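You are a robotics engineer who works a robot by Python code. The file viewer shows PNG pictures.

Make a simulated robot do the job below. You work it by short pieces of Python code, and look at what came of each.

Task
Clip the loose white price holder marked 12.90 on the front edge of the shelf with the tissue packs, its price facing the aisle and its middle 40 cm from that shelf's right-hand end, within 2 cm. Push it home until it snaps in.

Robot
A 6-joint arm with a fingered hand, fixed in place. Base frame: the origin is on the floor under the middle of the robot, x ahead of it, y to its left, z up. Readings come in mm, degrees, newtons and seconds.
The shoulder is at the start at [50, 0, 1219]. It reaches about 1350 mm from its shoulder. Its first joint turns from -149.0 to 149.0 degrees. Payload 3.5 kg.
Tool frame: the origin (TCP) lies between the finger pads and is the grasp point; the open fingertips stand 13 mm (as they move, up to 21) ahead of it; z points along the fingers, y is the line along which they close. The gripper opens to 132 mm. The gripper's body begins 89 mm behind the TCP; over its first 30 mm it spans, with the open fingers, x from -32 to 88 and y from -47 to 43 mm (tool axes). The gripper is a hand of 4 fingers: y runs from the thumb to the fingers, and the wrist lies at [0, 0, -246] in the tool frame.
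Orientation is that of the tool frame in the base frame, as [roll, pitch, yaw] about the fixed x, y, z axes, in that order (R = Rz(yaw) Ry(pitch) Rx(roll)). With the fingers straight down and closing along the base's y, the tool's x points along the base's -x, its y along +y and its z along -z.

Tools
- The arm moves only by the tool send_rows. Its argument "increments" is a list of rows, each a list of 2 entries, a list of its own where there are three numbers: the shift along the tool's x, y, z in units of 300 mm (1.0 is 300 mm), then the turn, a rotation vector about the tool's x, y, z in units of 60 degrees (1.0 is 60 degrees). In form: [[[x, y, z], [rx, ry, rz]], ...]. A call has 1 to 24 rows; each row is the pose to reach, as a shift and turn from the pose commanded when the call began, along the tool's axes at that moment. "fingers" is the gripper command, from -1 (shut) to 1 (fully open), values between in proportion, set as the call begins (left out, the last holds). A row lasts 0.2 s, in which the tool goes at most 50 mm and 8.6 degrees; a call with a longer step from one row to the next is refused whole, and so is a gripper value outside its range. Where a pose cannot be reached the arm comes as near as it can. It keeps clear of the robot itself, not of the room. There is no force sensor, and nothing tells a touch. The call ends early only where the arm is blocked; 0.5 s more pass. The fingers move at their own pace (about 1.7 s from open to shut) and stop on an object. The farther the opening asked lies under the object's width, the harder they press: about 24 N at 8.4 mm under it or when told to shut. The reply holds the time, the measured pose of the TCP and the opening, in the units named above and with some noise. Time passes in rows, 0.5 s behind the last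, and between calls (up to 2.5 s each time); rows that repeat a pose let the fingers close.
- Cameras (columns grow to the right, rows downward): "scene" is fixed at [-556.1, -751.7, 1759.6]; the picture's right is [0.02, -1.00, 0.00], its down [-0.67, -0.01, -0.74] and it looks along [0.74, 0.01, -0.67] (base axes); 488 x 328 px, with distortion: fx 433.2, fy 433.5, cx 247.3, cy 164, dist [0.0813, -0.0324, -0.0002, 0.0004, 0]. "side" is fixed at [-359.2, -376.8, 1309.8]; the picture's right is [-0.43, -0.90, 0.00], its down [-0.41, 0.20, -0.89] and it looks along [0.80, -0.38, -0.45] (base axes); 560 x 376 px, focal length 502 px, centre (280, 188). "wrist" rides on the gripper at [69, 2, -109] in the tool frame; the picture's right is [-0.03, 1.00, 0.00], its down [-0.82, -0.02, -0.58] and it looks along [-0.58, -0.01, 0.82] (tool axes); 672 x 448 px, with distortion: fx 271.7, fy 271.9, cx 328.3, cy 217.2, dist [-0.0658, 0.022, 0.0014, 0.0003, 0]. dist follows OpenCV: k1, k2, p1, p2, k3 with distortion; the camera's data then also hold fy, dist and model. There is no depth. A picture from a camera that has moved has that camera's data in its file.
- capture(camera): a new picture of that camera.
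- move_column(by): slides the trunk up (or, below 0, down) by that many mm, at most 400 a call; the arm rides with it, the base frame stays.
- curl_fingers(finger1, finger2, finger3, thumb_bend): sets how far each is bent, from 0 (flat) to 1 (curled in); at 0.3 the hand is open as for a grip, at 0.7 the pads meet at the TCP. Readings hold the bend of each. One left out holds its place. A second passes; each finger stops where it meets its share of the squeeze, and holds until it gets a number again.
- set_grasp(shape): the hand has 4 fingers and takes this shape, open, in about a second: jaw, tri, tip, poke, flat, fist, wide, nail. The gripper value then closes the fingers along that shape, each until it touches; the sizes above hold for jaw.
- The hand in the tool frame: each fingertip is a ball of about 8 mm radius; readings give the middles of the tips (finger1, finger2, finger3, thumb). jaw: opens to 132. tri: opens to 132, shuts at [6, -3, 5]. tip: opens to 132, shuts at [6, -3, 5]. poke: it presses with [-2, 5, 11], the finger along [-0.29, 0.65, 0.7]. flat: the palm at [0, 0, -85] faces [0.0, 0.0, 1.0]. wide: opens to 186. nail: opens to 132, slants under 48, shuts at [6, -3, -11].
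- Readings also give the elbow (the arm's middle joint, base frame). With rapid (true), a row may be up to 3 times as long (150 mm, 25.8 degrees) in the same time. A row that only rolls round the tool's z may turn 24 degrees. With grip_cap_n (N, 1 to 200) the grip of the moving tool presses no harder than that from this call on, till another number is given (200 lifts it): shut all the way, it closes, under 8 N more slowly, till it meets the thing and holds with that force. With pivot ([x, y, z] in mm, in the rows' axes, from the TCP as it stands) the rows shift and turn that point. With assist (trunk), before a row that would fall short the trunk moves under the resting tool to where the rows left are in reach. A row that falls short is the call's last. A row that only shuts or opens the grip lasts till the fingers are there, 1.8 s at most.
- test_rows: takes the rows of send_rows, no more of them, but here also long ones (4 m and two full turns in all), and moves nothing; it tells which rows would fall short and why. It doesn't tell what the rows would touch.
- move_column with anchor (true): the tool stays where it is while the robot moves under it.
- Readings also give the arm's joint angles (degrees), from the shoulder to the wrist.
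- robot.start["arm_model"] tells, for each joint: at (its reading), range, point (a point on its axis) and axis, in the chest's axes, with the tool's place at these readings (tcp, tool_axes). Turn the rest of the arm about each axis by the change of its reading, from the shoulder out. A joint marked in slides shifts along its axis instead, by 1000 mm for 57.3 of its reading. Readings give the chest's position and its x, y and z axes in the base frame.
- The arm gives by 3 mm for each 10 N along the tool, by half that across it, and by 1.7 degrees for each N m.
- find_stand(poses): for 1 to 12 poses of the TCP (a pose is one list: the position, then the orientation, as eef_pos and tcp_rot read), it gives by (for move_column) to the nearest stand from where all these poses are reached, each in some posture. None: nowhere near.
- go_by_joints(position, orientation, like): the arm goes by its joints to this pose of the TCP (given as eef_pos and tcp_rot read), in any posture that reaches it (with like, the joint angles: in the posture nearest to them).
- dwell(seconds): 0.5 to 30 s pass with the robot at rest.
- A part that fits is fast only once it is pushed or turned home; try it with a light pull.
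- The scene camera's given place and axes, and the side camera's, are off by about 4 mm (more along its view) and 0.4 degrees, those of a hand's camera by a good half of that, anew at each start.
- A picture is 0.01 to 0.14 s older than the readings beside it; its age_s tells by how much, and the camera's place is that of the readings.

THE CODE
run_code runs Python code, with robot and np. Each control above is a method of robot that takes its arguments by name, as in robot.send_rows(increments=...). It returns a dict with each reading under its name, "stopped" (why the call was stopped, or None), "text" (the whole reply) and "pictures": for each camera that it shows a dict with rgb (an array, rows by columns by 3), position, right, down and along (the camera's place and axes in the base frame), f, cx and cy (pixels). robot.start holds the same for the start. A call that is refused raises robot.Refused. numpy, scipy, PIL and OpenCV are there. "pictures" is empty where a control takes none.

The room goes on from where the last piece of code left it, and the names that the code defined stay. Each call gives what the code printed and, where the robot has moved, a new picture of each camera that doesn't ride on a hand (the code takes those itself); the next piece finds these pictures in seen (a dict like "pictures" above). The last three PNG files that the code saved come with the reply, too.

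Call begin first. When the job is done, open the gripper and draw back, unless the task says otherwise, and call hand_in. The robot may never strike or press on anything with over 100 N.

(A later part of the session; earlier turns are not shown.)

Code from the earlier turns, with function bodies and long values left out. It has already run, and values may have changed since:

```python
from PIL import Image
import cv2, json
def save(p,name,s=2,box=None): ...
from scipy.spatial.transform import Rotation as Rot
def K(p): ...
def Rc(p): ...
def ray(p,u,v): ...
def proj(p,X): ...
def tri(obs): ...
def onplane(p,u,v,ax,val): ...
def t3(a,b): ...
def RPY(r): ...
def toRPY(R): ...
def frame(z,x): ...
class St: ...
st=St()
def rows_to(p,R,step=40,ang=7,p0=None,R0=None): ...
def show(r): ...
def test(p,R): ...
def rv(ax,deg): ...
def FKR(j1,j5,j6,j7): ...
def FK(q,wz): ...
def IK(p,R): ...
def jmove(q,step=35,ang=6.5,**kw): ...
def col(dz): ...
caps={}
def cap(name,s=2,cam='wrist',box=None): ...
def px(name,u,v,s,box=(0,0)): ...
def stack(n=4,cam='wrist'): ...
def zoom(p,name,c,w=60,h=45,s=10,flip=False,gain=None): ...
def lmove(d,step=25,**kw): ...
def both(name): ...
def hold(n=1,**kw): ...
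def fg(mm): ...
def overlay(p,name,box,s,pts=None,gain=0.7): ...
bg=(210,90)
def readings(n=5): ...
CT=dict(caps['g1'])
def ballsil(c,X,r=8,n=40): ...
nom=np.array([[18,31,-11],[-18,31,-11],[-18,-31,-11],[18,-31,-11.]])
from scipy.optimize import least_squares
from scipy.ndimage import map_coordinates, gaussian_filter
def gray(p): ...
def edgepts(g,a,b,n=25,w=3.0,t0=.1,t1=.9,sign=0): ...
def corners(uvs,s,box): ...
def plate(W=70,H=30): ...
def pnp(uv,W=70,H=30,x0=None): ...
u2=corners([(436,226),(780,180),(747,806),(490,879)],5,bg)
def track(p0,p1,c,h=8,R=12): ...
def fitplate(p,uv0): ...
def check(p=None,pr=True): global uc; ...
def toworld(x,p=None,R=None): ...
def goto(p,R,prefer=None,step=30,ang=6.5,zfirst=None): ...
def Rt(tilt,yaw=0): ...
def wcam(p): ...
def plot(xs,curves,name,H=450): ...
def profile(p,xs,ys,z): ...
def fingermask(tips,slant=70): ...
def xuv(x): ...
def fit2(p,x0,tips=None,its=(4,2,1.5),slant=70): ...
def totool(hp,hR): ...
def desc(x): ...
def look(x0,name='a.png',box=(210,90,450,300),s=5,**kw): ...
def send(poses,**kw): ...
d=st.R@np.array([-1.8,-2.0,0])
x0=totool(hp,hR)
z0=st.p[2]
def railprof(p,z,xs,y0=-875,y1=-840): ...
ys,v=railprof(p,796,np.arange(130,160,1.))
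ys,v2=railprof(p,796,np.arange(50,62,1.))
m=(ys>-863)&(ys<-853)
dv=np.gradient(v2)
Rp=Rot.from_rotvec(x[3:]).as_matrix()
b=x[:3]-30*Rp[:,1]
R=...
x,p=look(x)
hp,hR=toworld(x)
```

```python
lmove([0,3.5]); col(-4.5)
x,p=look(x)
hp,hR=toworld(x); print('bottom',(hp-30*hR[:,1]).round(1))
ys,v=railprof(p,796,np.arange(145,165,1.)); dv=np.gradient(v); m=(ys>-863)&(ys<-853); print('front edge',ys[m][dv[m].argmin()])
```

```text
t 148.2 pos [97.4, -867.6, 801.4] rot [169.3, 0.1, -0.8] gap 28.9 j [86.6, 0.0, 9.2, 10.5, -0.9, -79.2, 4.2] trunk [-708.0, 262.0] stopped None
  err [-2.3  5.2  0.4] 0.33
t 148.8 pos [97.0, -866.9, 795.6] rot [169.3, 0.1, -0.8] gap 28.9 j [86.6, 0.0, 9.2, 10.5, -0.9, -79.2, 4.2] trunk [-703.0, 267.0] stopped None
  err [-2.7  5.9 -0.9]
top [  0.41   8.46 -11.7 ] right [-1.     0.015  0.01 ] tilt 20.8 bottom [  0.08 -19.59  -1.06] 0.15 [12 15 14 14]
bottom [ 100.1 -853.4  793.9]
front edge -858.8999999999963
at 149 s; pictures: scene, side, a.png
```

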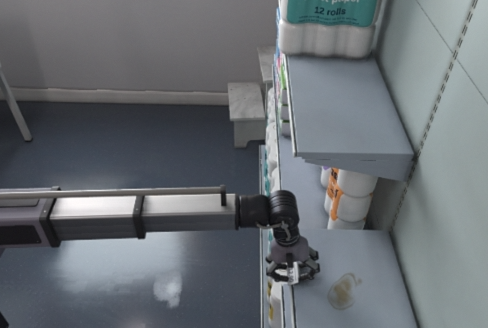

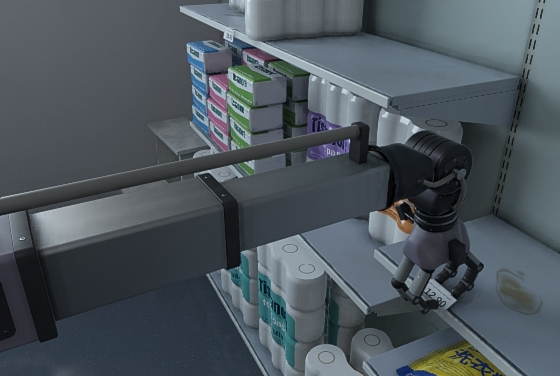

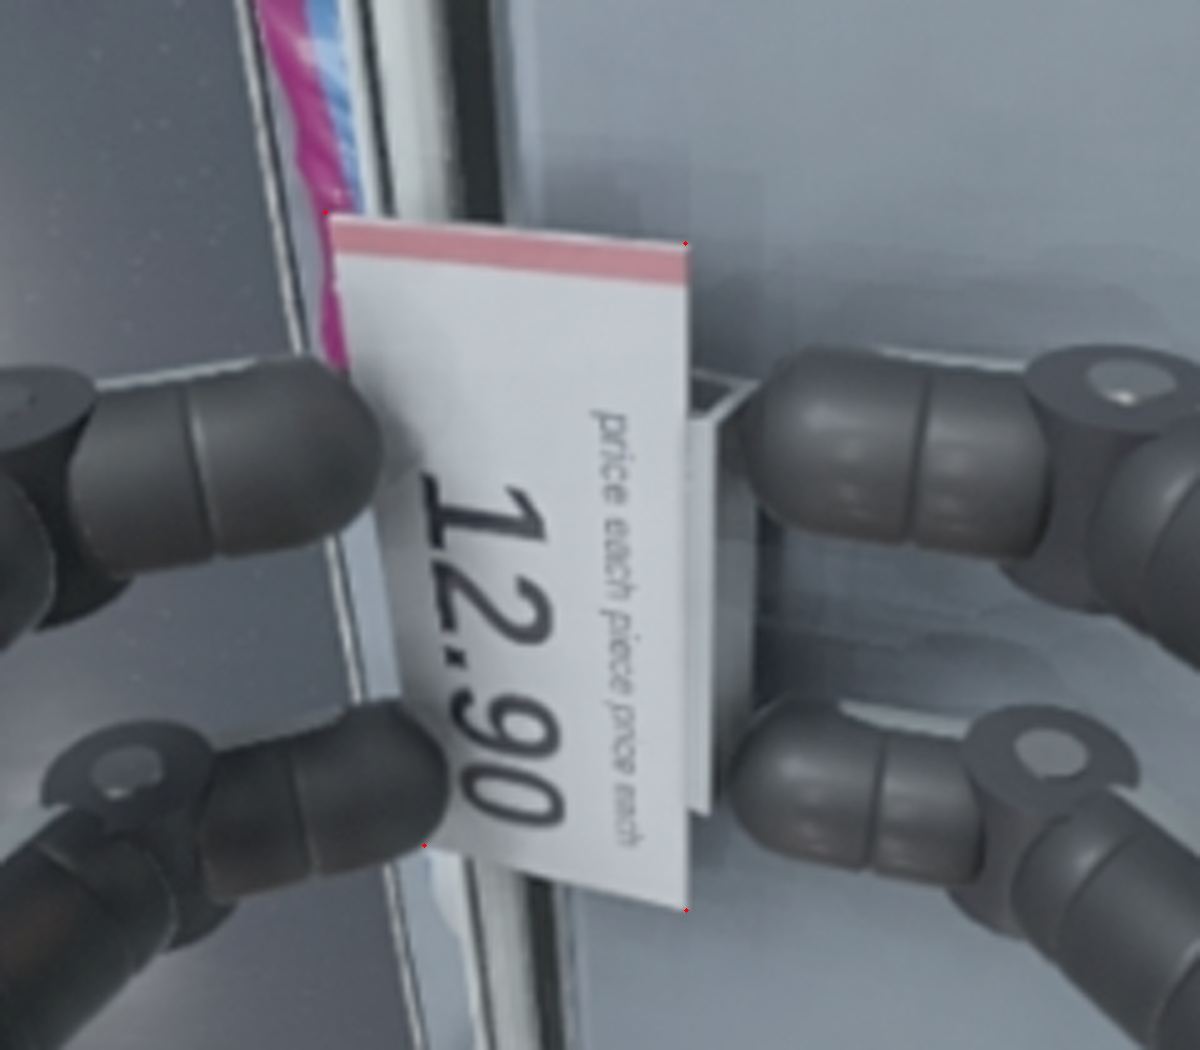

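```python
def finetrack(p0,p1,c,h=7):
    g0=gaussian_filter(gray(p0),.7);g1=gaussian_filter(gray(p1),.7)
    Y,X=np.mgrid[-h:h+1,-h:h+1]; T=map_coordinates(g0,[Y+c[1],X+c[0]],order=1).ravel(); T=(T-T.mean())/T.std()
    def f(d):
        I=map_coordinates(g1,[Y+c[1]+d[1],X+c[0]+d[0]],order=3,prefilter=False).ravel(); return (I-I.mean())/I.std()-T
    return least_squares(f,[0.01,0.01],diff_step=None).x.round(2)
def marks(x): return proj(CT,np.array([[-10,-20,0],[22,-20,0],[-15,-6,0],[20,-6,0.]])@Rot.from_rotvec(x[3:]).as_matrix().T+x[:3])
pref=p; mk=marks(x)
for i in range(3):
    col(-1); p=stack(2); d=np.array([finetrack(pref,p,c) for c in mk]); print(d.tolist())
    if np.abs(d).max()>0.45: break
x,p=look(x)
```

```text
t 149.3 pos [97.9, -867.9, 796.0] rot [169.3, 0.2, -0.8] gap 29.0 j [86.6, 0.0, 9.2, 10.5, -1.0, -79.3, 4.3] trunk [-702.0, 268.0] stopped None
  err [-1.8  4.9  0.5]
[[0.83, 0.14], [0.69, 0.37], [0.9, -0.14], [0.92, 0.13]]
top [  0.39   8.9  -11.51] right [-1.     0.015  0.002] tilt 19.9 bottom [ -0.02 -19.31  -1.31] 0.19 [13 15 13 14]
at 149 s; pictures: scene, side, a.png
```

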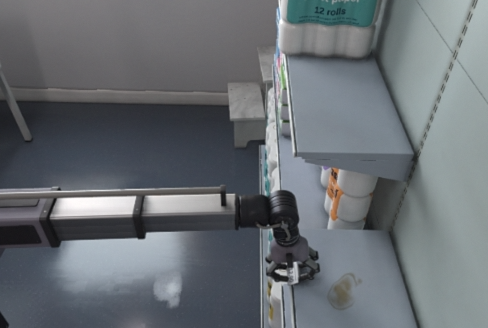

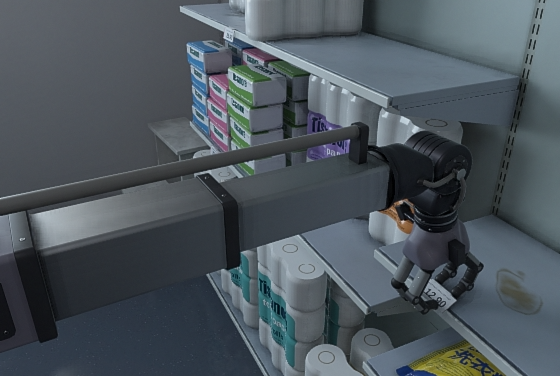

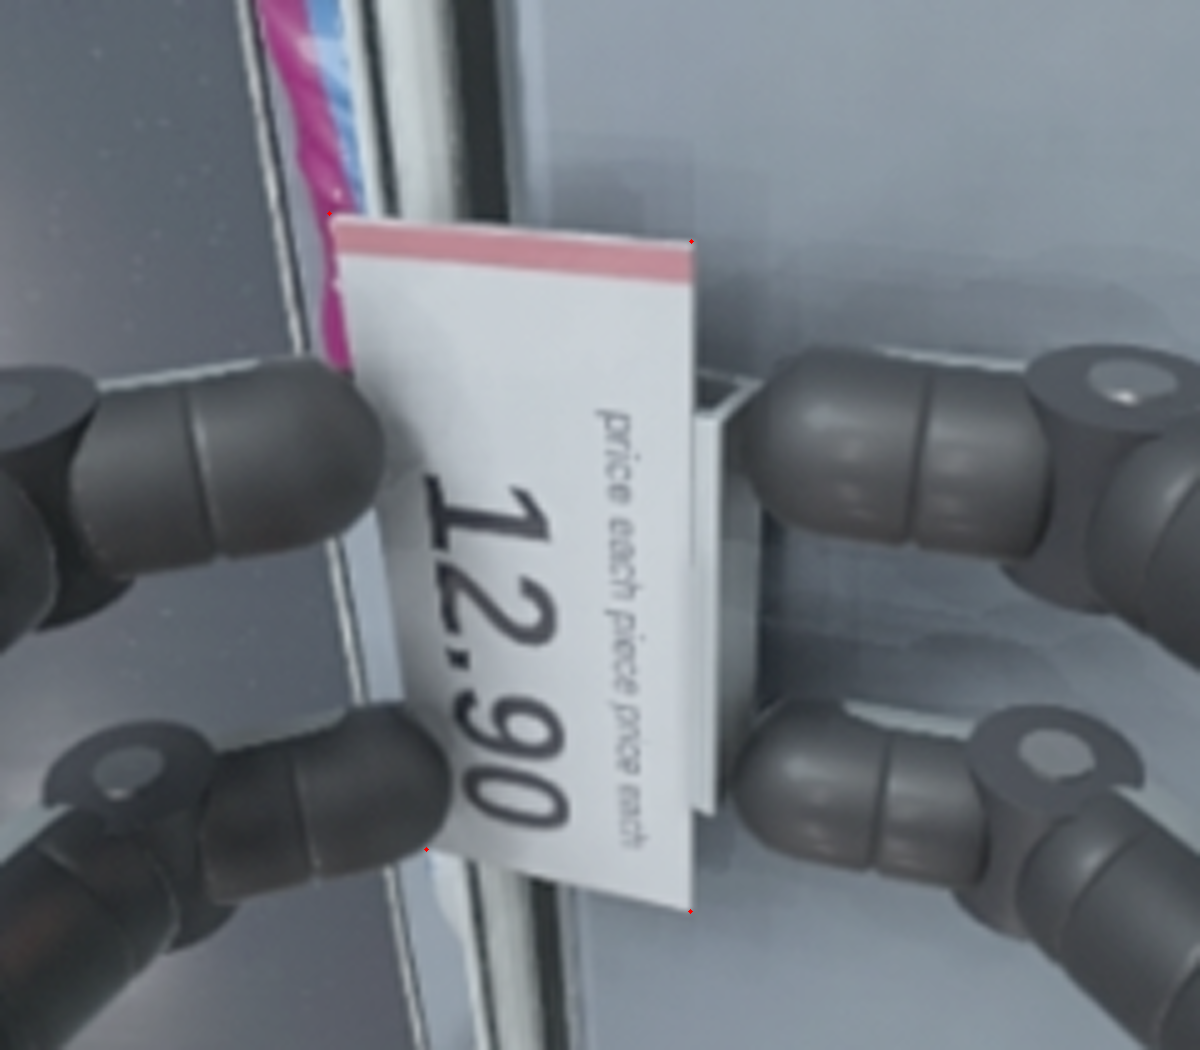

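```python
hold(4,fingers=fg(38))
x,p=look(x,its=(6,3,2,1.5))
hp,hR=toworld(x); print('top',hp.round(1),'bottom',(hp-30*hR[:,1]).round(1),np.degrees(np.arcsin(hR[2,1])))
robot.dwell(seconds=3)
x,p=look(x)
```

```text
gap 37.5 bend [0.63, 0.63, 0.63, 0.46] tips [[18.0, 26.3, -10.8], [-18.1, 26.3, -11.2], [-17.8, -26.8, -10.9], [18.0, -27.2, -10.7]] None
top [  5.12   8.24 -24.93] right [-0.985 -0.029  0.169] tilt 18.6 bottom [  7.6  -20.09 -15.4 ] 0.41 [10 13 12  9]
top [ 104.8 -876.2  821.6] bottom [ 107.7 -850.3  806.8] 29.48602602881463
top [  5.53   6.95 -27.08] right [-0.985 -0.05   0.162] tilt 22.2 bottom [  8.78 -20.65 -15.79] 0.44 [ 5 14  3  2]
at 154 s; pictures: scene, side, a.png
```

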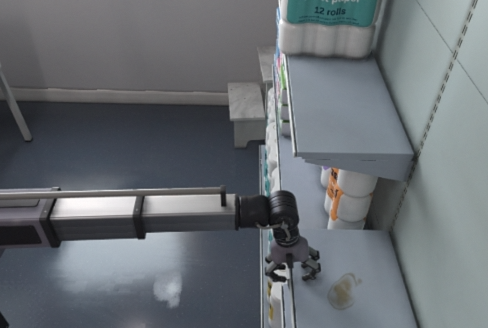

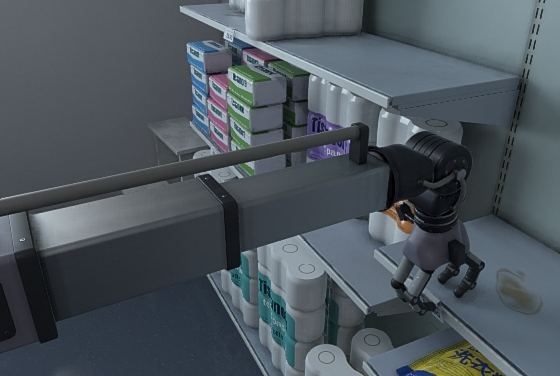

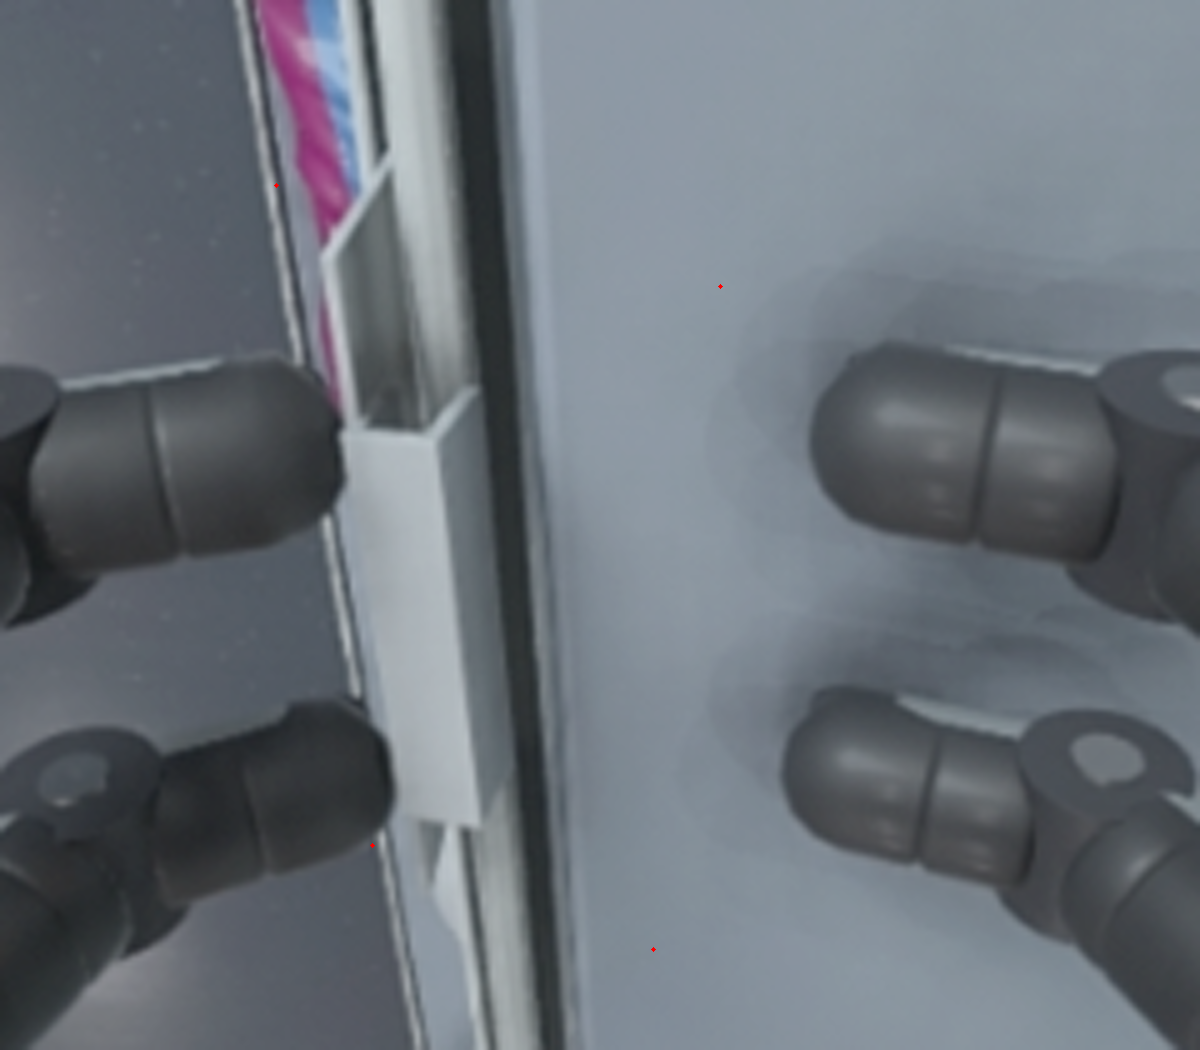

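```python
caps['h1']=p
overlay(dict(CT,rgb=p['rgb']),'a.png',(260,110,340,200),13,gain=1.0)
overlay(dict(CT,rgb=p['rgb']),'b.png',(265,215,345,295),13,gain=1.0)
# clip geometry in the plate frame from an earlier picture
x1,e,n=fit2(caps['g2'],pnp(u2)[0],tips=nom); Rp=Rot.from_rotvec(x1[3:]).as_matrix()
def inplate(x,u,v,xp):
    Rp=Rot.from_rotvec(x[3:]).as_matrix(); o,d=ray(CT,u,v); o=Rp.T@(o-x[:3]); d=Rp.T@d; return (o+d*(xp-o[0])/d[0]).round(2)
for hw in (20,21,22):
  print(hw,[inplate(x1,*corners([uv],5,bg)[0],s*hw).tolist() for uv,s in [((424,397),1),((461,783),-1),((383,369),1),((421,745),-1)]])
print(st.last['fingertips'],st.p)
```

```text
20 [[20.0, 1.59, -1.95], [-20.0, 2.3, 1.14], [20.0, 3.45, -9.11], [-20.0, 4.5, -6.11]]
21 [[21.0, 2.06, 0.21], [-21.0, 2.05, -0.01], [21.0, 3.89, -6.8], [-21.0, 4.28, -7.34]]
22 [[22.0, 2.53, 2.38], [-22.0, 1.81, -1.15], [22.0, 4.32, -4.49], [-22.0, 4.05, -8.57]]
[[18.0, 26.3, -10.8], [-18.1, 26.3, -11.2], [-17.8, -26.8, -10.9], [18.0, -27.2, -10.7]] [  99.69697113 -872.83799907  795.54762424]
at 154 s; pictures: a.png, b.png
```

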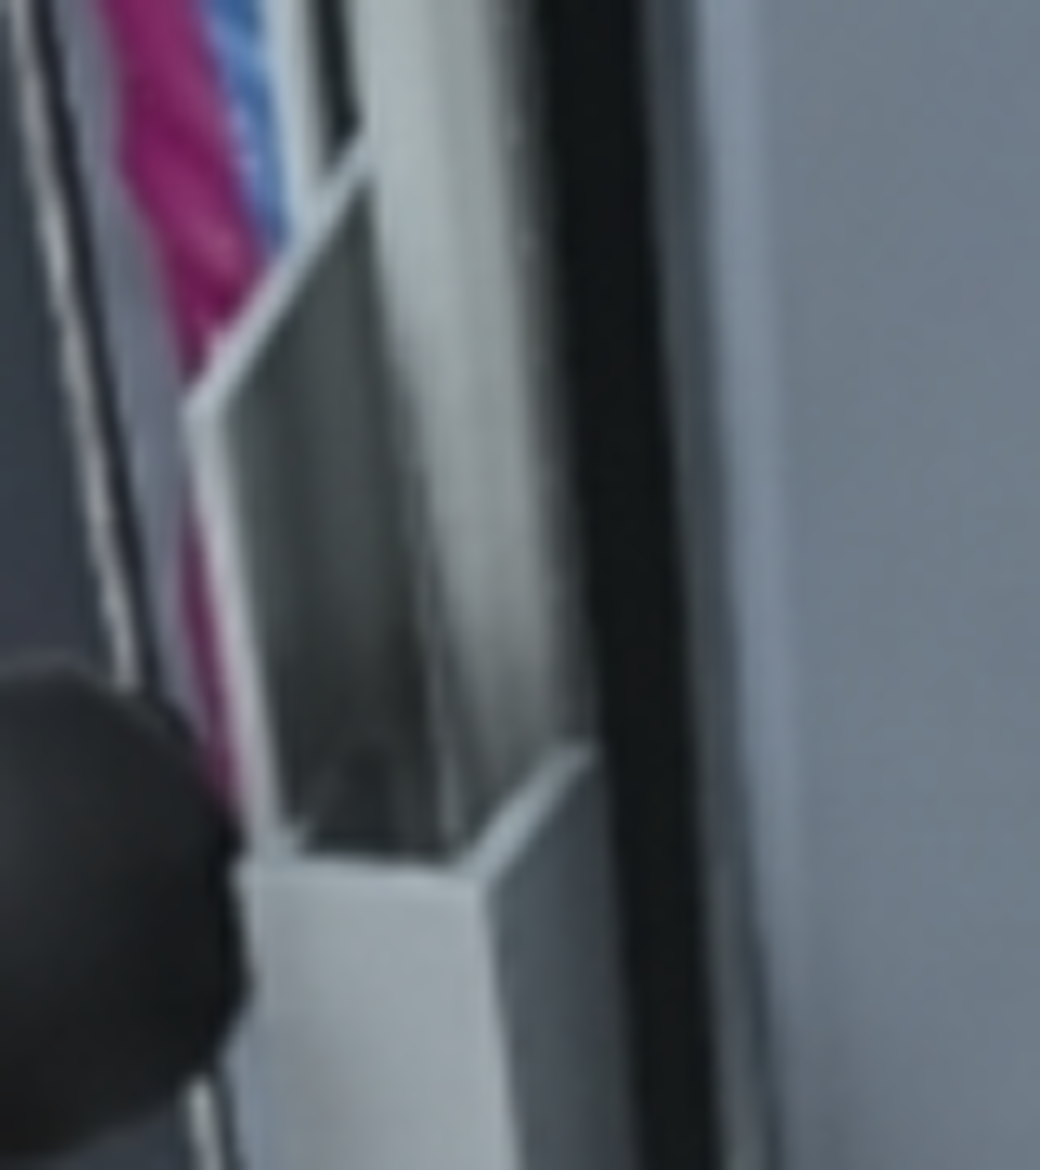

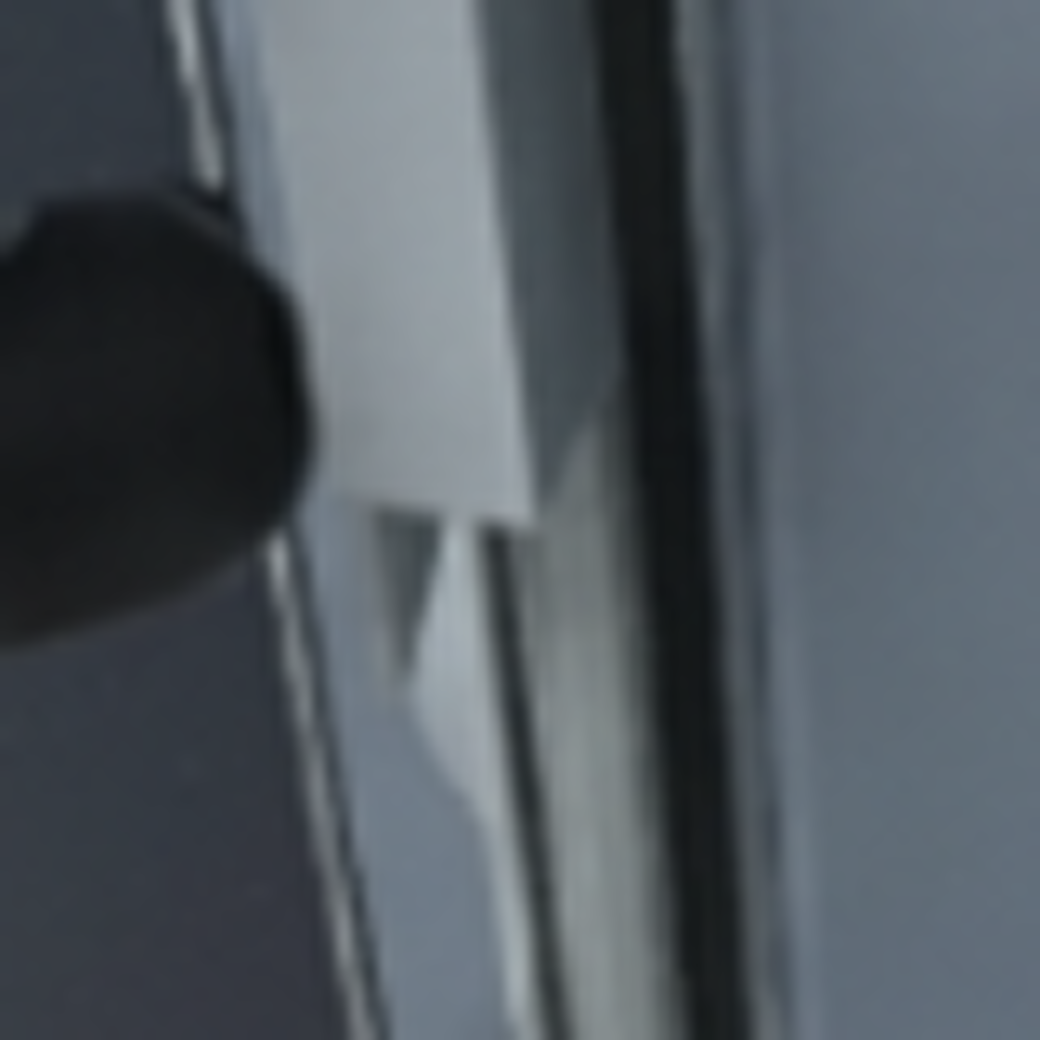

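```python
ba=(260,110);bb=(265,215)
M3=np.array([[-35,0,0],[-21,2.05,0.1],[-21,4.05,-7.1],[-21,-5.4,-9.7],[21,4.05,-7.1],[21,-5.4,-9.7],[35,0,-1.1]])
uv=np.vstack([corners([(186,410),(236,866),(487,886),(594,752)],13,ba),corners([(533,530),(625,365),(403,700)],13,bb)])
ep=corners([(358,140)],13,ba)[0]
def xP(x,M): return M@Rot.from_rotvec(x[3:]).as_matrix().T+x[:3]
def f(x):
    r=(proj(CT,xP(x,M3))-uv).ravel()
    a,b=proj(CT,xP(x,np.array([[-35,0,0],[-35,-20,0.]]))); d=(b-a)/np.linalg.norm(b-a)
    return np.r_[r,d[0]*(ep-a)[1]-d[1]*(ep-a)[0]]
x0=totool(np.array([100,-853,803.]),rv([1,0,0],-10)@np.array([[-1,0,0],[0,0,1],[0,1,0.]]).T)
s=least_squares(f,x0); xh=s.x; print(s.fun.round(2)); hp,hR=toworld(xh); print(hp.round(1),hR.round(3))
names=['plate top','front-top','rear-bridge','rear tip','plate bottom']
SEC=np.array([[0,0,0],[0,2.05,.1],[0,4.05,-7.1],[0,-5.4,-9.7],[0,-30,0.]])
for n,P in zip(names,SEC@hR.T+hp): print(n,P.round(1))
for T in st.last['fingertips']: print('tip',(st.p+st.R@np.array(T)).round(1))
ys,v=railprof(p,796,np.arange(145,165,1.)); plot(ys,[[v]],'b.png')
```

```text
[ 0.94 -0.55  0.88 -0.06 -1.4   0.69 -0.08  0.07 -0.73  0.06 -0.5  -0.32
  1.26  0.34  0.42]
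[  99.3 -852.9  800.1] [[-1.    -0.02   0.008]
 [ 0.003  0.245  0.969]
 [-0.021  0.969 -0.245]]
plate top [  99.3 -852.9  800.1]
front-top [  99.3 -852.3  802.1]
rear-bridge [  99.2 -858.8  805.8]
rear tip [  99.3 -863.7  797.2]
plate bottom [  99.9 -860.3  771. ]
tip [ 117.3 -896.9  811.2]
tip [  81.2 -896.2  811.6]
tip [  82.3 -844.2  801.1]
tip [ 118.1 -844.4  800.9]
at 154 s; pictures: b.png
```

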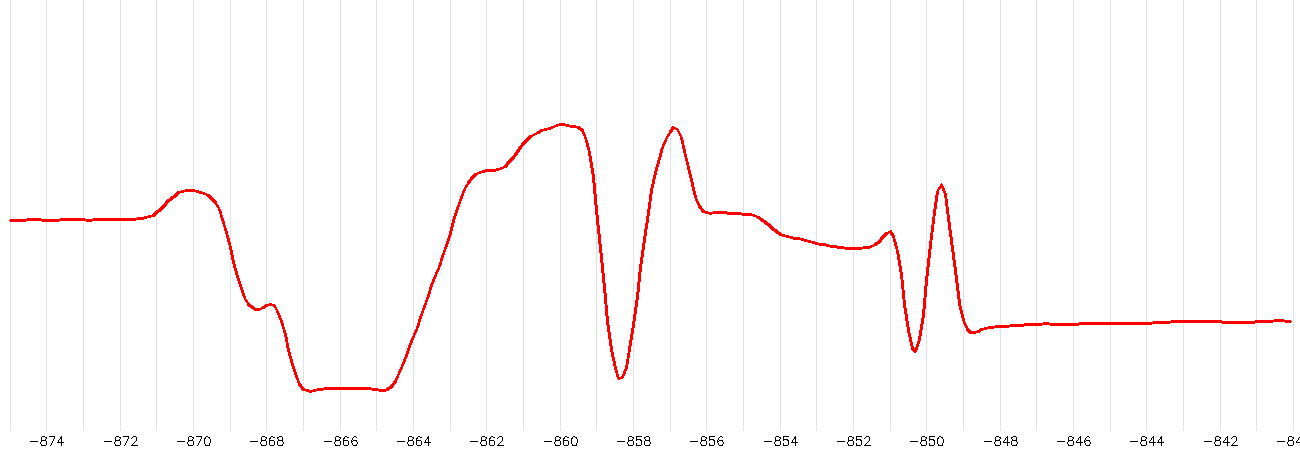

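```python
ims=[]
def crop(p,box=(255,100,355,290),s=4,gain=.8):
    a=(255*(p['rgb']/255.)**gain).astype(np.uint8)[box[1]:box[3],box[0]:box[2]]
    return cv2.resize(a,None,fx=s,fy=s,interpolation=cv2.INTER_CUBIC)
ims.append(crop(p))
for i in range(3):
    lmove([0,-1]); p=stack(2); ims.append(crop(p))
Image.fromarray(np.hstack(ims)).save('a.png')
```

```text
t 154.8 pos [97.6, -869.5, 796.0] rot [169.3, 0.1, -0.8] gap 37.7 j [86.6, 0.0, 9.3, 10.5, -0.9, -79.2, 4.2] trunk [-702.0, 268.0] stopped None
  err [-2.1  4.3  0.5] 0.33
t 155.3 pos [97.6, -870.9, 795.9] rot [169.3, 0.1, -0.8] gap 37.7 j [86.7, 0.0, 9.3, 10.5, -0.9, -79.2, 4.2] trunk [-702.0, 268.0] stopped None
  err [-2.1  3.9  0.4] 0.33
t 155.8 pos [97.3, -870.9, 796.4] rot [169.3, 0.1, -0.8] gap 37.7 j [86.7, 0.0, 9.3, 10.5, -0.9, -79.2, 4.2] trunk [-702.0, 268.0] stopped None
  err [-2.4  4.9  0.9] 0.33
at 156 s; pictures: scene, side, a.png
```

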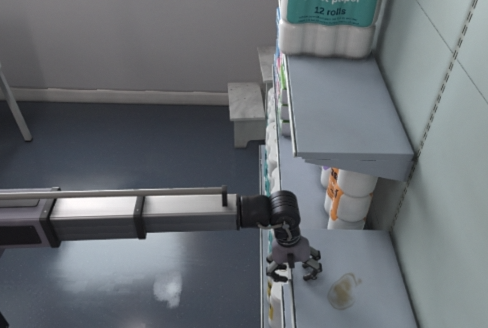

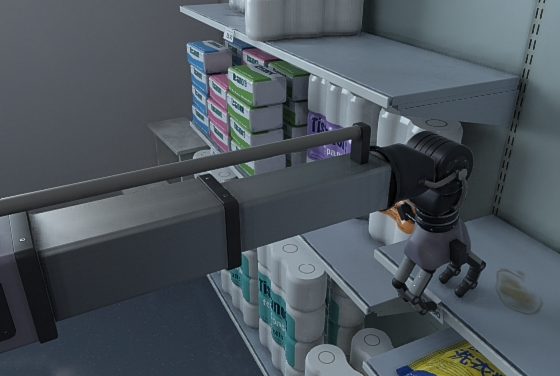

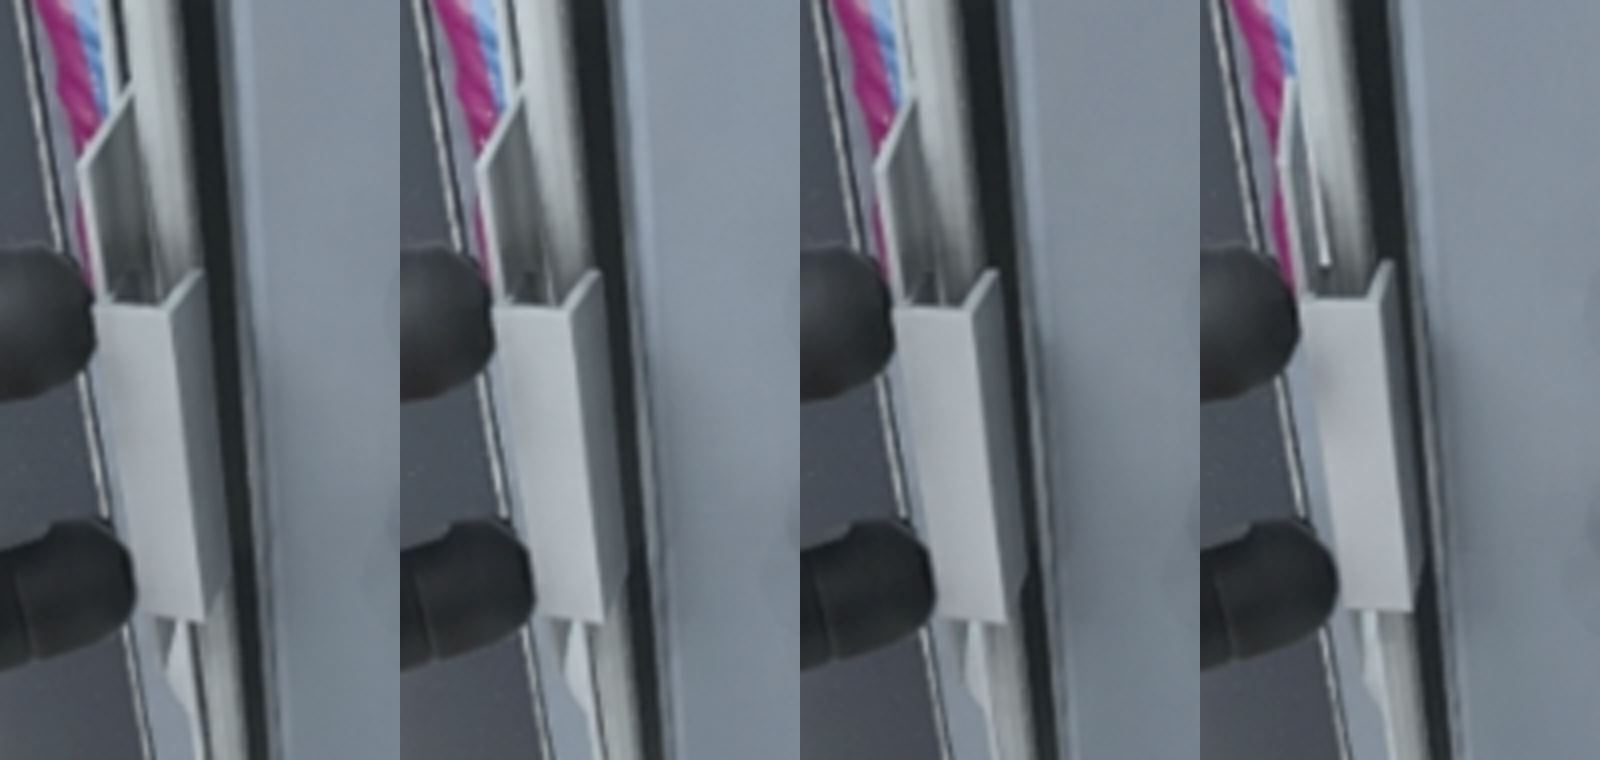

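```python
lmove([0,-1]); p=stack(3); caps['h2']=p
overlay(dict(CT,rgb=p['rgb']),'a.png',(260,110,340,200),13,gain=1.0)
overlay(dict(CT,rgb=p['rgb']),'b.png',(265,215,345,295),13,gain=1.0)
s=stack(4,'side'); zoom(s,'z.png',(432,305),w=40,h=30,s=12,gain=.7)
```

```text
t 156.3 pos [96.8, -873.6, 794.6] rot [169.3, 0.1, -0.8] gap 37.7 j [86.7, 0.0, 9.3, 10.6, -0.9, -79.2, 4.2] trunk [-702.0, 268.0] stopped None
  err [-2.9  3.2 -0.9] 0.33
z.png box (392, 275, 472, 335) s 12
at 156 s; pictures: scene, side, a.png, b.png, z.png
```

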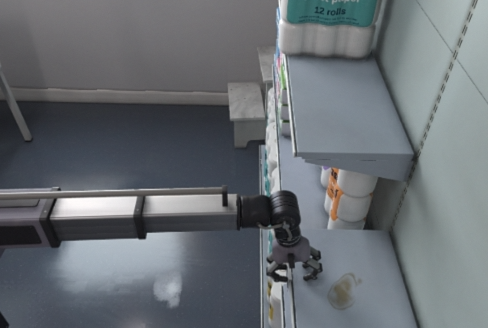

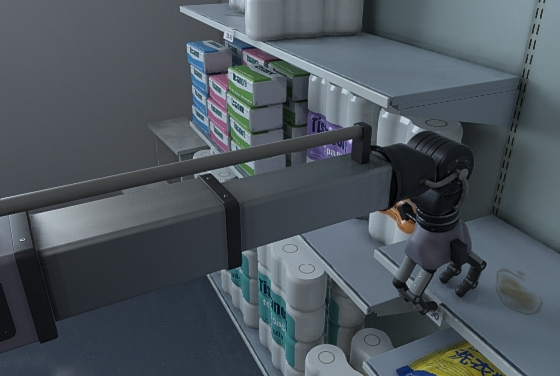

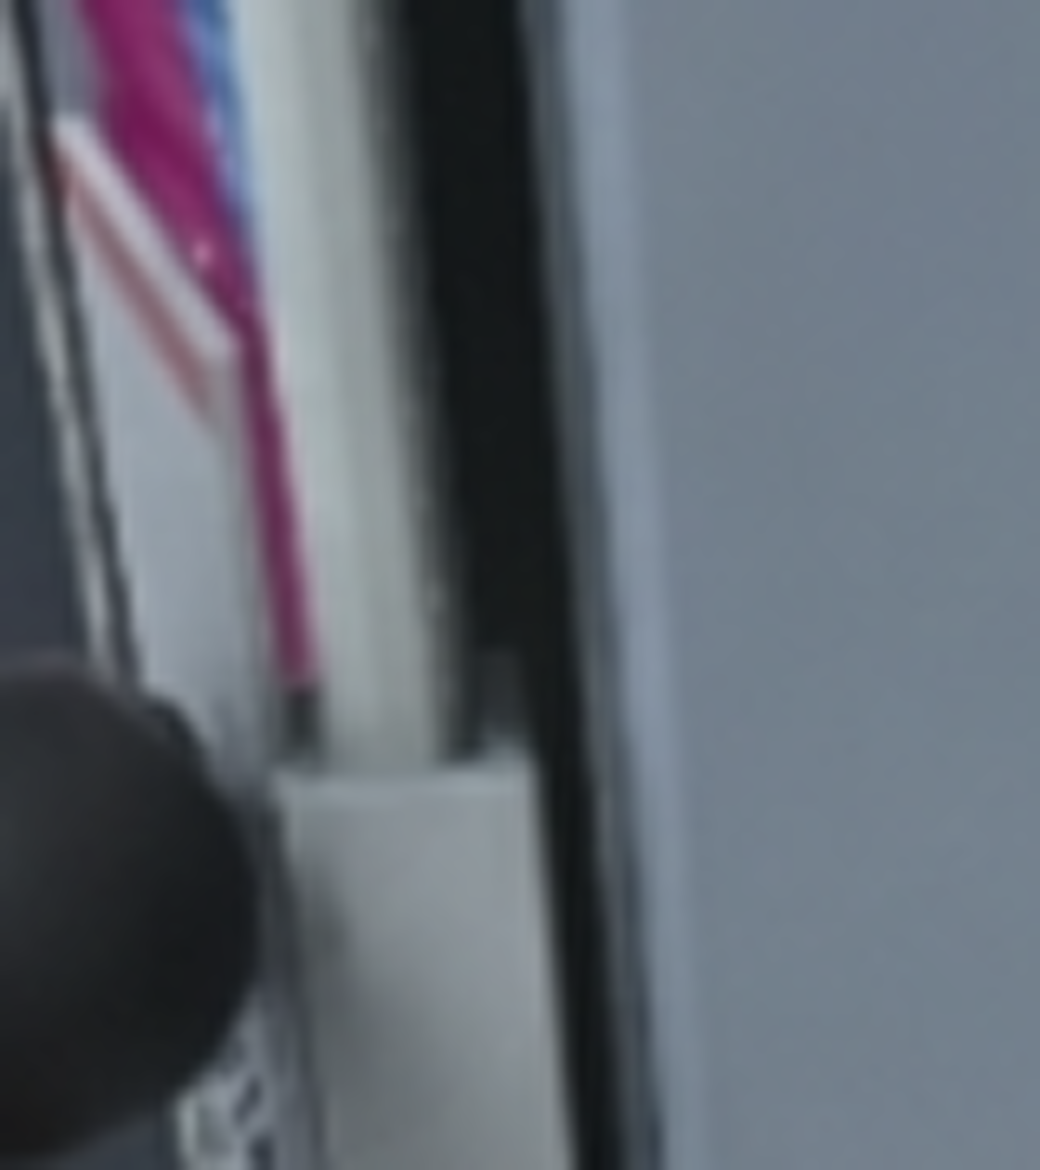

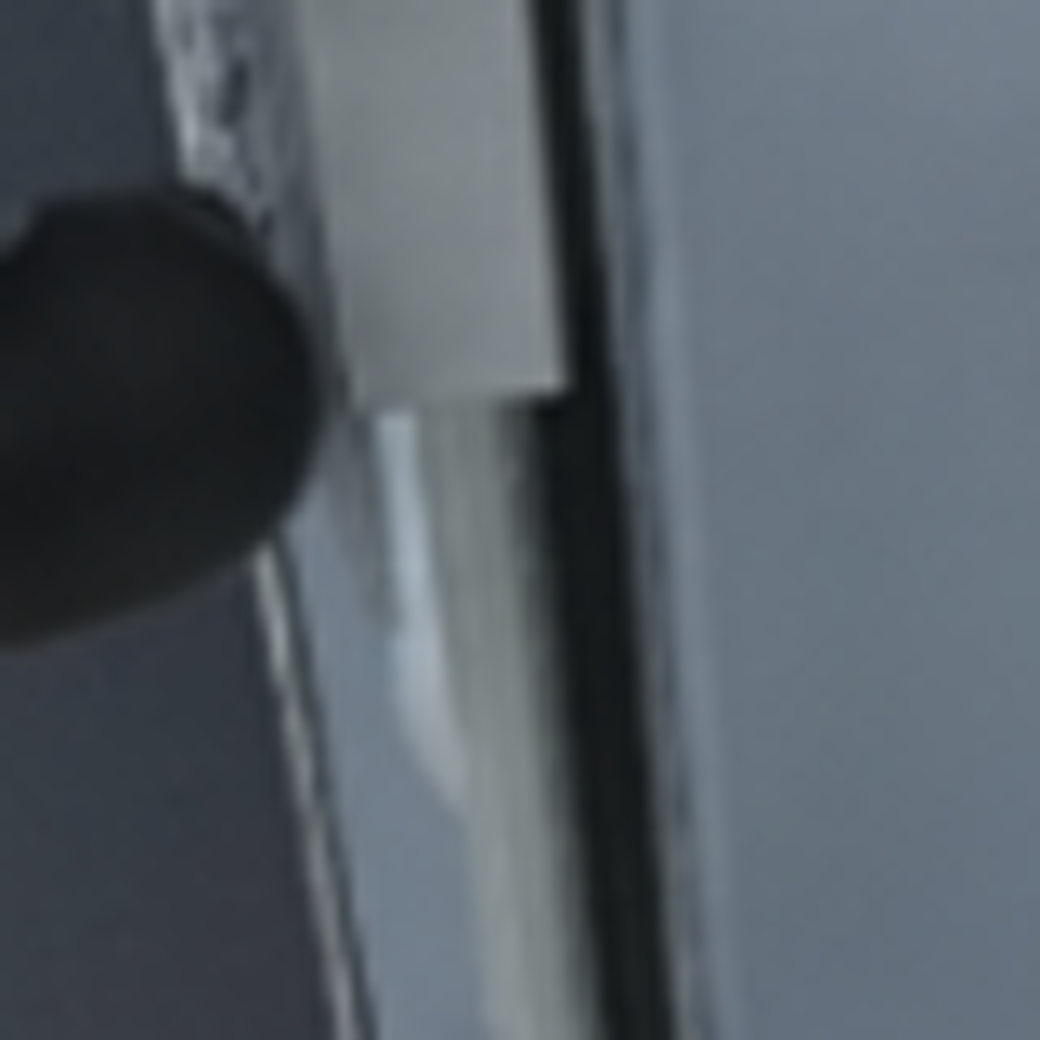

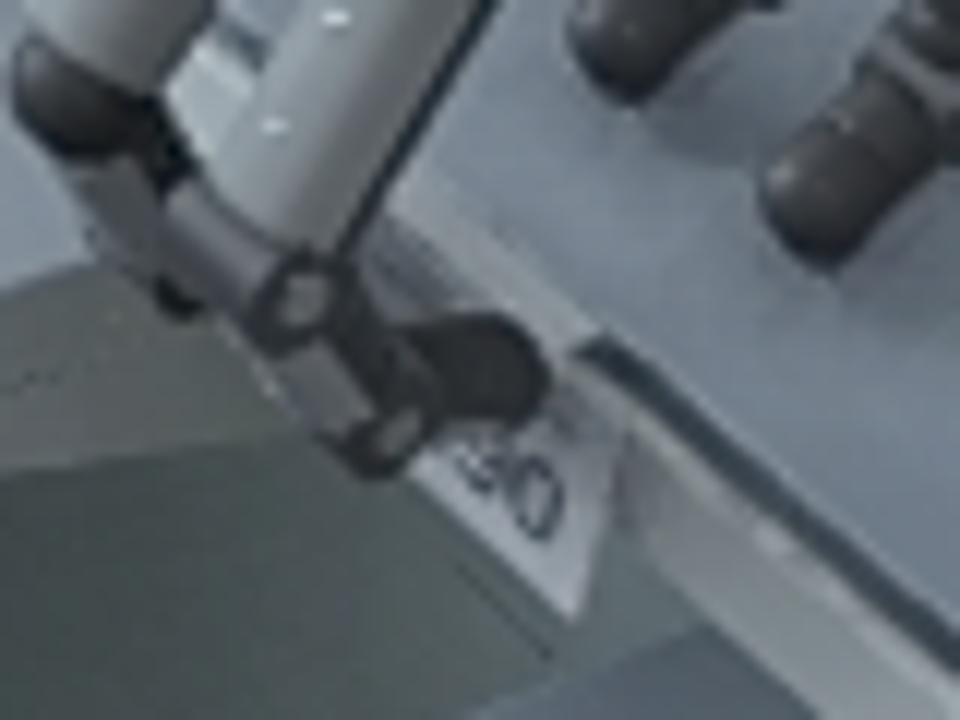

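```python
lmove([0,6],step=3); col(25)
p=stack(2); overlay(dict(CT,rgb=p['rgb']),'b.png',(210,40,450,250),4)
lmove([0,60])
hold(3,fingers=fg(47))
goto([100,-790,800],Rt(63))
print(st.q)
goto([100,-830,795],Rt(63))
hp=np.array([99.3,-857.3,796.5]); hR=rv([1,0,0],14)@np.array([[-1,0,0],[0,0,1],[0,1,0.]]).T
x0=totool(hp,hR); print(desc(x0))
x,p=look(x0,its=(8,4,2,1.5)); hp,hR=toworld(x); print(hp.round(1),hR.round(3))
```

```text
t 157.1 pos [98.5, -866.5, 795.7] rot [169.3, 0.1, -0.8] gap 37.7 j [86.7, 0.0, 9.2, 10.4, -0.9, -79.2, 4.2] trunk [-702.0, 268.0] stopped None
  err [-1.2  4.3  0.2] 0.33
t 158.0 pos [98.1, -866.6, 820.6] rot [169.3, 0.1, -0.8] gap 37.7 j [86.7, 0.0, 9.2, 10.4, -0.9, -79.2, 4.2] trunk [-727.0, 243.0] stopped None
  err [-1.6  4.2  0.1]
t 159.1 pos [96.8, -805.8, 819.9] rot [169.2, 0.1, -0.8] gap 37.7 j [86.4, 0.0, 7.4, 8.6, -0.9, -79.1, 4.5] trunk [-727.0, 243.0] stopped None
  err [-2.9  5.  -0.6] 0.25
gap 48.5 bend [0.59, 0.59, 0.59, 0.41] tips [[18.3, 32.0, -10.5], [-18.1, 31.4, -11.4], [-17.5, -31.2, -11.0], [18.1, -30.7, -11.3]] None
t 162.5 pos [97.1, -784.7, 949.1] rot [117.3, 0.2, 0.0] gap 48.5 j [85.2, 0.0, 1.9, 3.1, -9.4, -27.8, 10.5] trunk [-727.0, 243.0] stopped None
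  err [-2.9  5.3 -1.4] 0.36
t 164.7 pos [97.9, -783.7, 800.3] rot [117.2, 0.1, -0.1] gap 48.5 j [85.2, 0.0, 1.9, 3.1, -9.5, -27.5, 10.5] trunk [-577.0, 393.0] stopped None
  err [-2.1  6.3  0.3]
[ 84.99 572.64  -9.72 -27.43  10.93]
t 165.6 pos [98.5, -823.5, 799.6] rot [117.2, 0.1, -0.1] gap 48.5 j [85.4, 0.0, 3.1, 4.2, -9.0, -27.5, 10.0] trunk [-577.0, 393.0] stopped None
  err [-1.5  6.5 -0.4] 0.25
t 166.3 pos [98.7, -824.6, 795.1] rot [117.2, 0.1, -0.1] gap 48.5 j [85.4, 0.0, 3.1, 4.2, -9.0, -27.5, 10.0] trunk [-572.0, 398.0] stopped None
  err [-1.3  5.4  0.1]
top [-0.67 13.72 23.64] right [-1.  0.  0.] tilt 13.0 bottom [ -0.67 -15.51  30.39]
top [ 2.5  17.4  14.24] right [-0.987 -0.019  0.16 ] tilt 13.9 bottom [  4.23 -11.67  21.46] 0.24 [14 36 12 14]
[ 102.5 -850.6  804. ] [[-0.987 -0.058 -0.151]
 [-0.134 -0.225  0.965]
 [-0.09   0.973  0.215]]
at 166 s; pictures: scene, side, b.png, a.png
```

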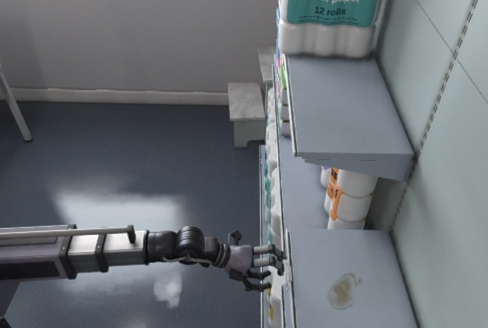

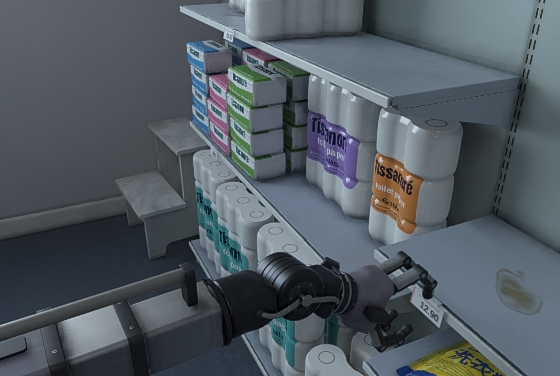

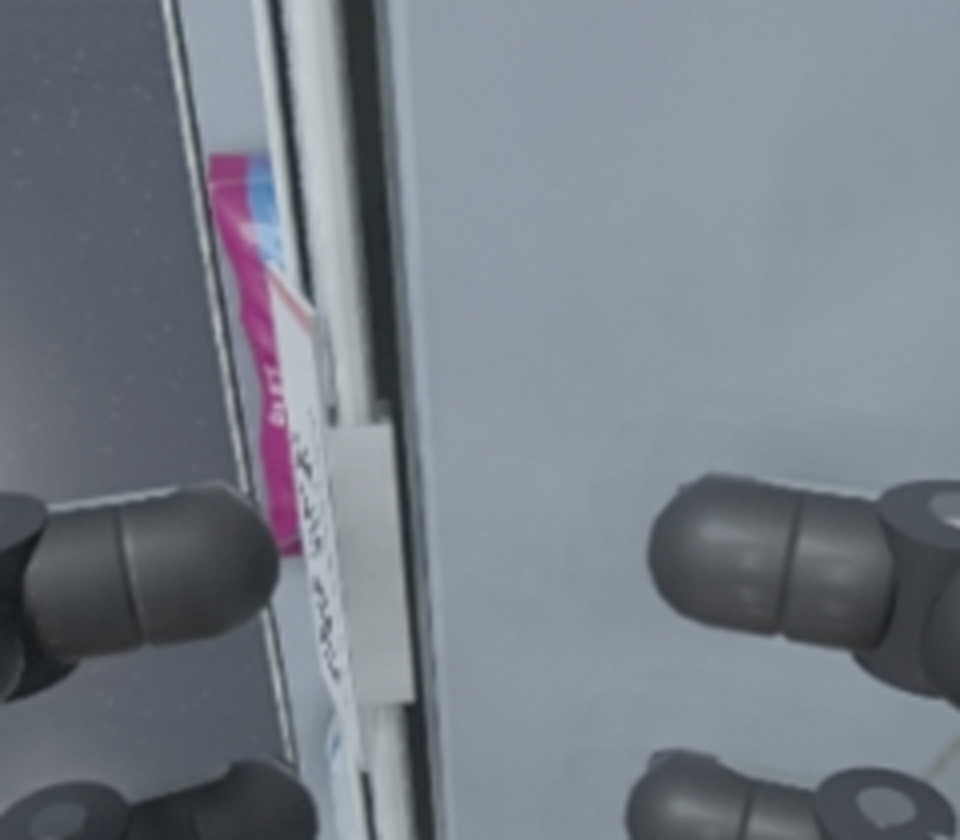

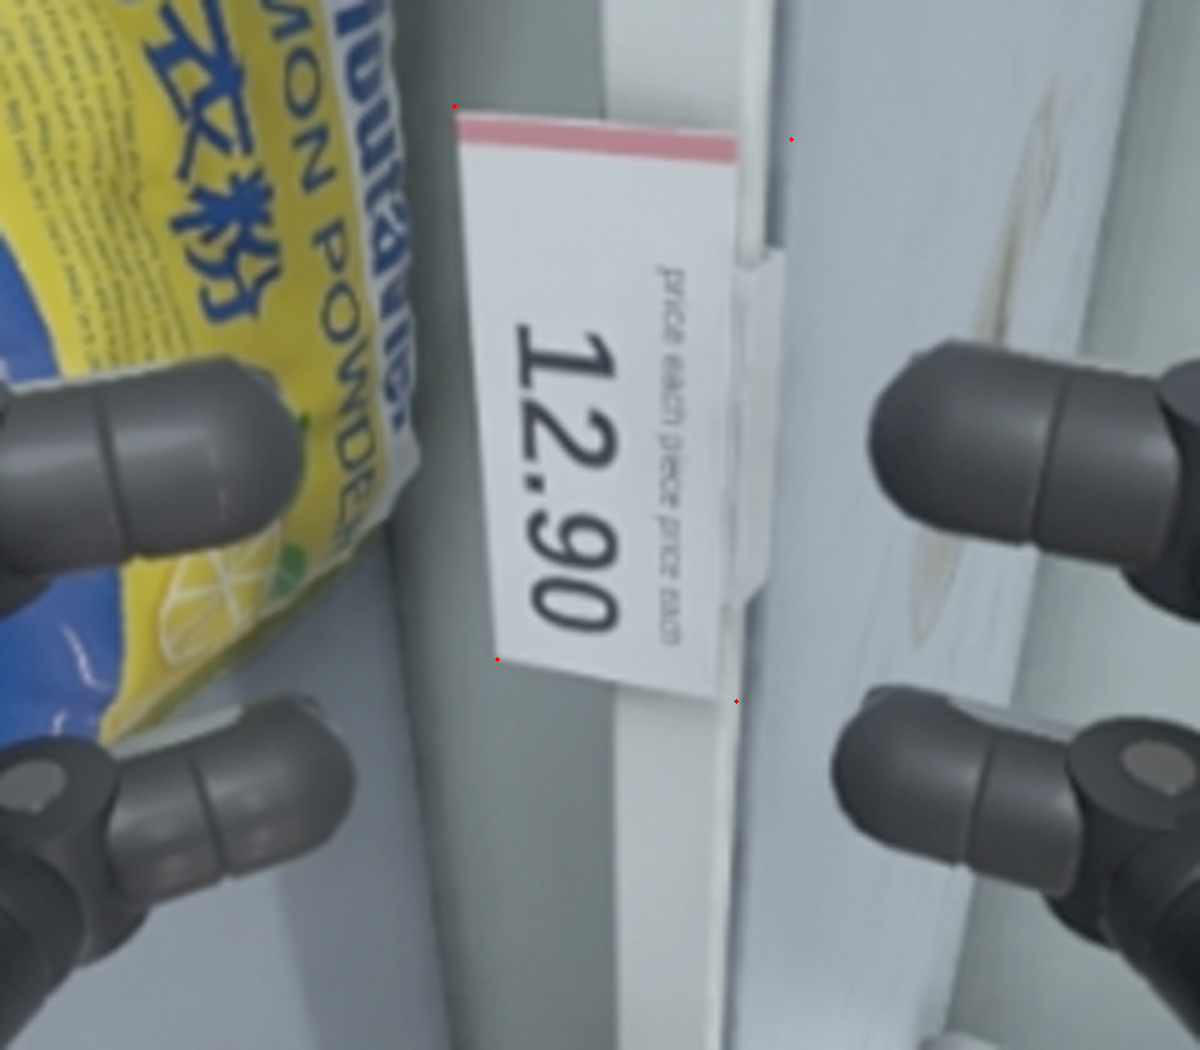

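```python
caps['k1']=p
def nimg(p):
    g=p['rgb'][:,:,1].astype(float); return gaussian_filter(g,.6)
# template of the printed face from two earlier pictures with good edge fits
gx,gy=np.meshgrid(np.arange(-34,34.01,.4),np.arange(-29,-1+.01,.4)); GP=np.c_[gx.ravel(),gy.ravel(),np.zeros(gx.size)]
def samp(g,x):
    uv=proj(CT,xP(x,GP)); return map_coordinates(g,[uv[:,1],uv[:,0]],order=1,mode='nearest').reshape(gx.shape),uv
def norm_(I): return I/gaussian_filter(I,8)-1
xa,_,_=fit2(caps['g2'],pnp(u2)[0],tips=nom); TPL=norm_(samp(nimg(caps['g2']),xa)[0])
def fit3(p,x0,tips=None):
    tips=st.last['fingertips'] if tips is None else tips
    m=fingermask(tips); g=nimg(p); x=np.array(x0)
    for sg in (3,1,0):
        I,uv=samp(g,x); ok=(gaussian_filter((m[uv[:,1].astype(int).clip(0,447),uv[:,0].astype(int).clip(0,671)]>0).reshape(gx.shape).astype(float),3)<.05)
        T=gaussian_filter(TPL,sg) if sg else TPL
        def f(x):
            I=norm_(samp(g,x)[0]); I=gaussian_filter(I,sg) if sg else I
            a=I[ok];b=T[ok]; return a/a.std()-b/b.std()
        s=least_squares(f,x,x_scale=[1,1,1,.02,.02,.02],diff_step=None,loss='soft_l1',f_scale=.5,max_nfev=25,jac=lambda x:np.array([(f(x+e)-f(x-e))/(2*e.sum()) for e in np.diag([.1,.1,.1,.002,.002,.002])]).T); x=s.x
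    return x,s.fun.std()
uk=corners([(714,698),(497,659),(456,112),(738,131)],5,bg); xk,e=pnp(uk,x0=x0); print(desc(xk),e)
x,e=fit3(p,xk); print(desc(x),e)
x2,e,n=fit2(p,x,its=(1.2,1.2)); print(desc(x2),e,n)
for xx in (xk,x,x2):
    hp,hR=toworld(xx); print(hp.round(1),hR[:,0].round(3),np.degrees(np.arcsin(hR[2,2])).round(1))
```

```text
top [-2.22 15.11 27.55] right [-1.    -0.007 -0.01 ] tilt 18.6 bottom [ -2.12 -13.33  37.09] 0.3056513330361099
top [-1.73 15.02 25.3 ] right [-1.    -0.006  0.008] tilt 19.7 bottom [ -1.49 -13.22  35.43] 0.20823882992683218
top [-1.81 14.96 26.24] right [-1.    -0.006  0.001] tilt 19.8 bottom [ -1.63 -13.26  36.42] 0.1249052104794027 [14 36 14 14]
[  97.7 -861.4  796. ] [-1.     0.012 -0.002] 8.4
[  98.2 -859.4  796.9] [-1.    -0.005 -0.009] 7.3
[  98.2 -860.2  796.4] [-1.     0.002 -0.006] 7.2
at 166 s; pictures: none, as the robot has not moved
```

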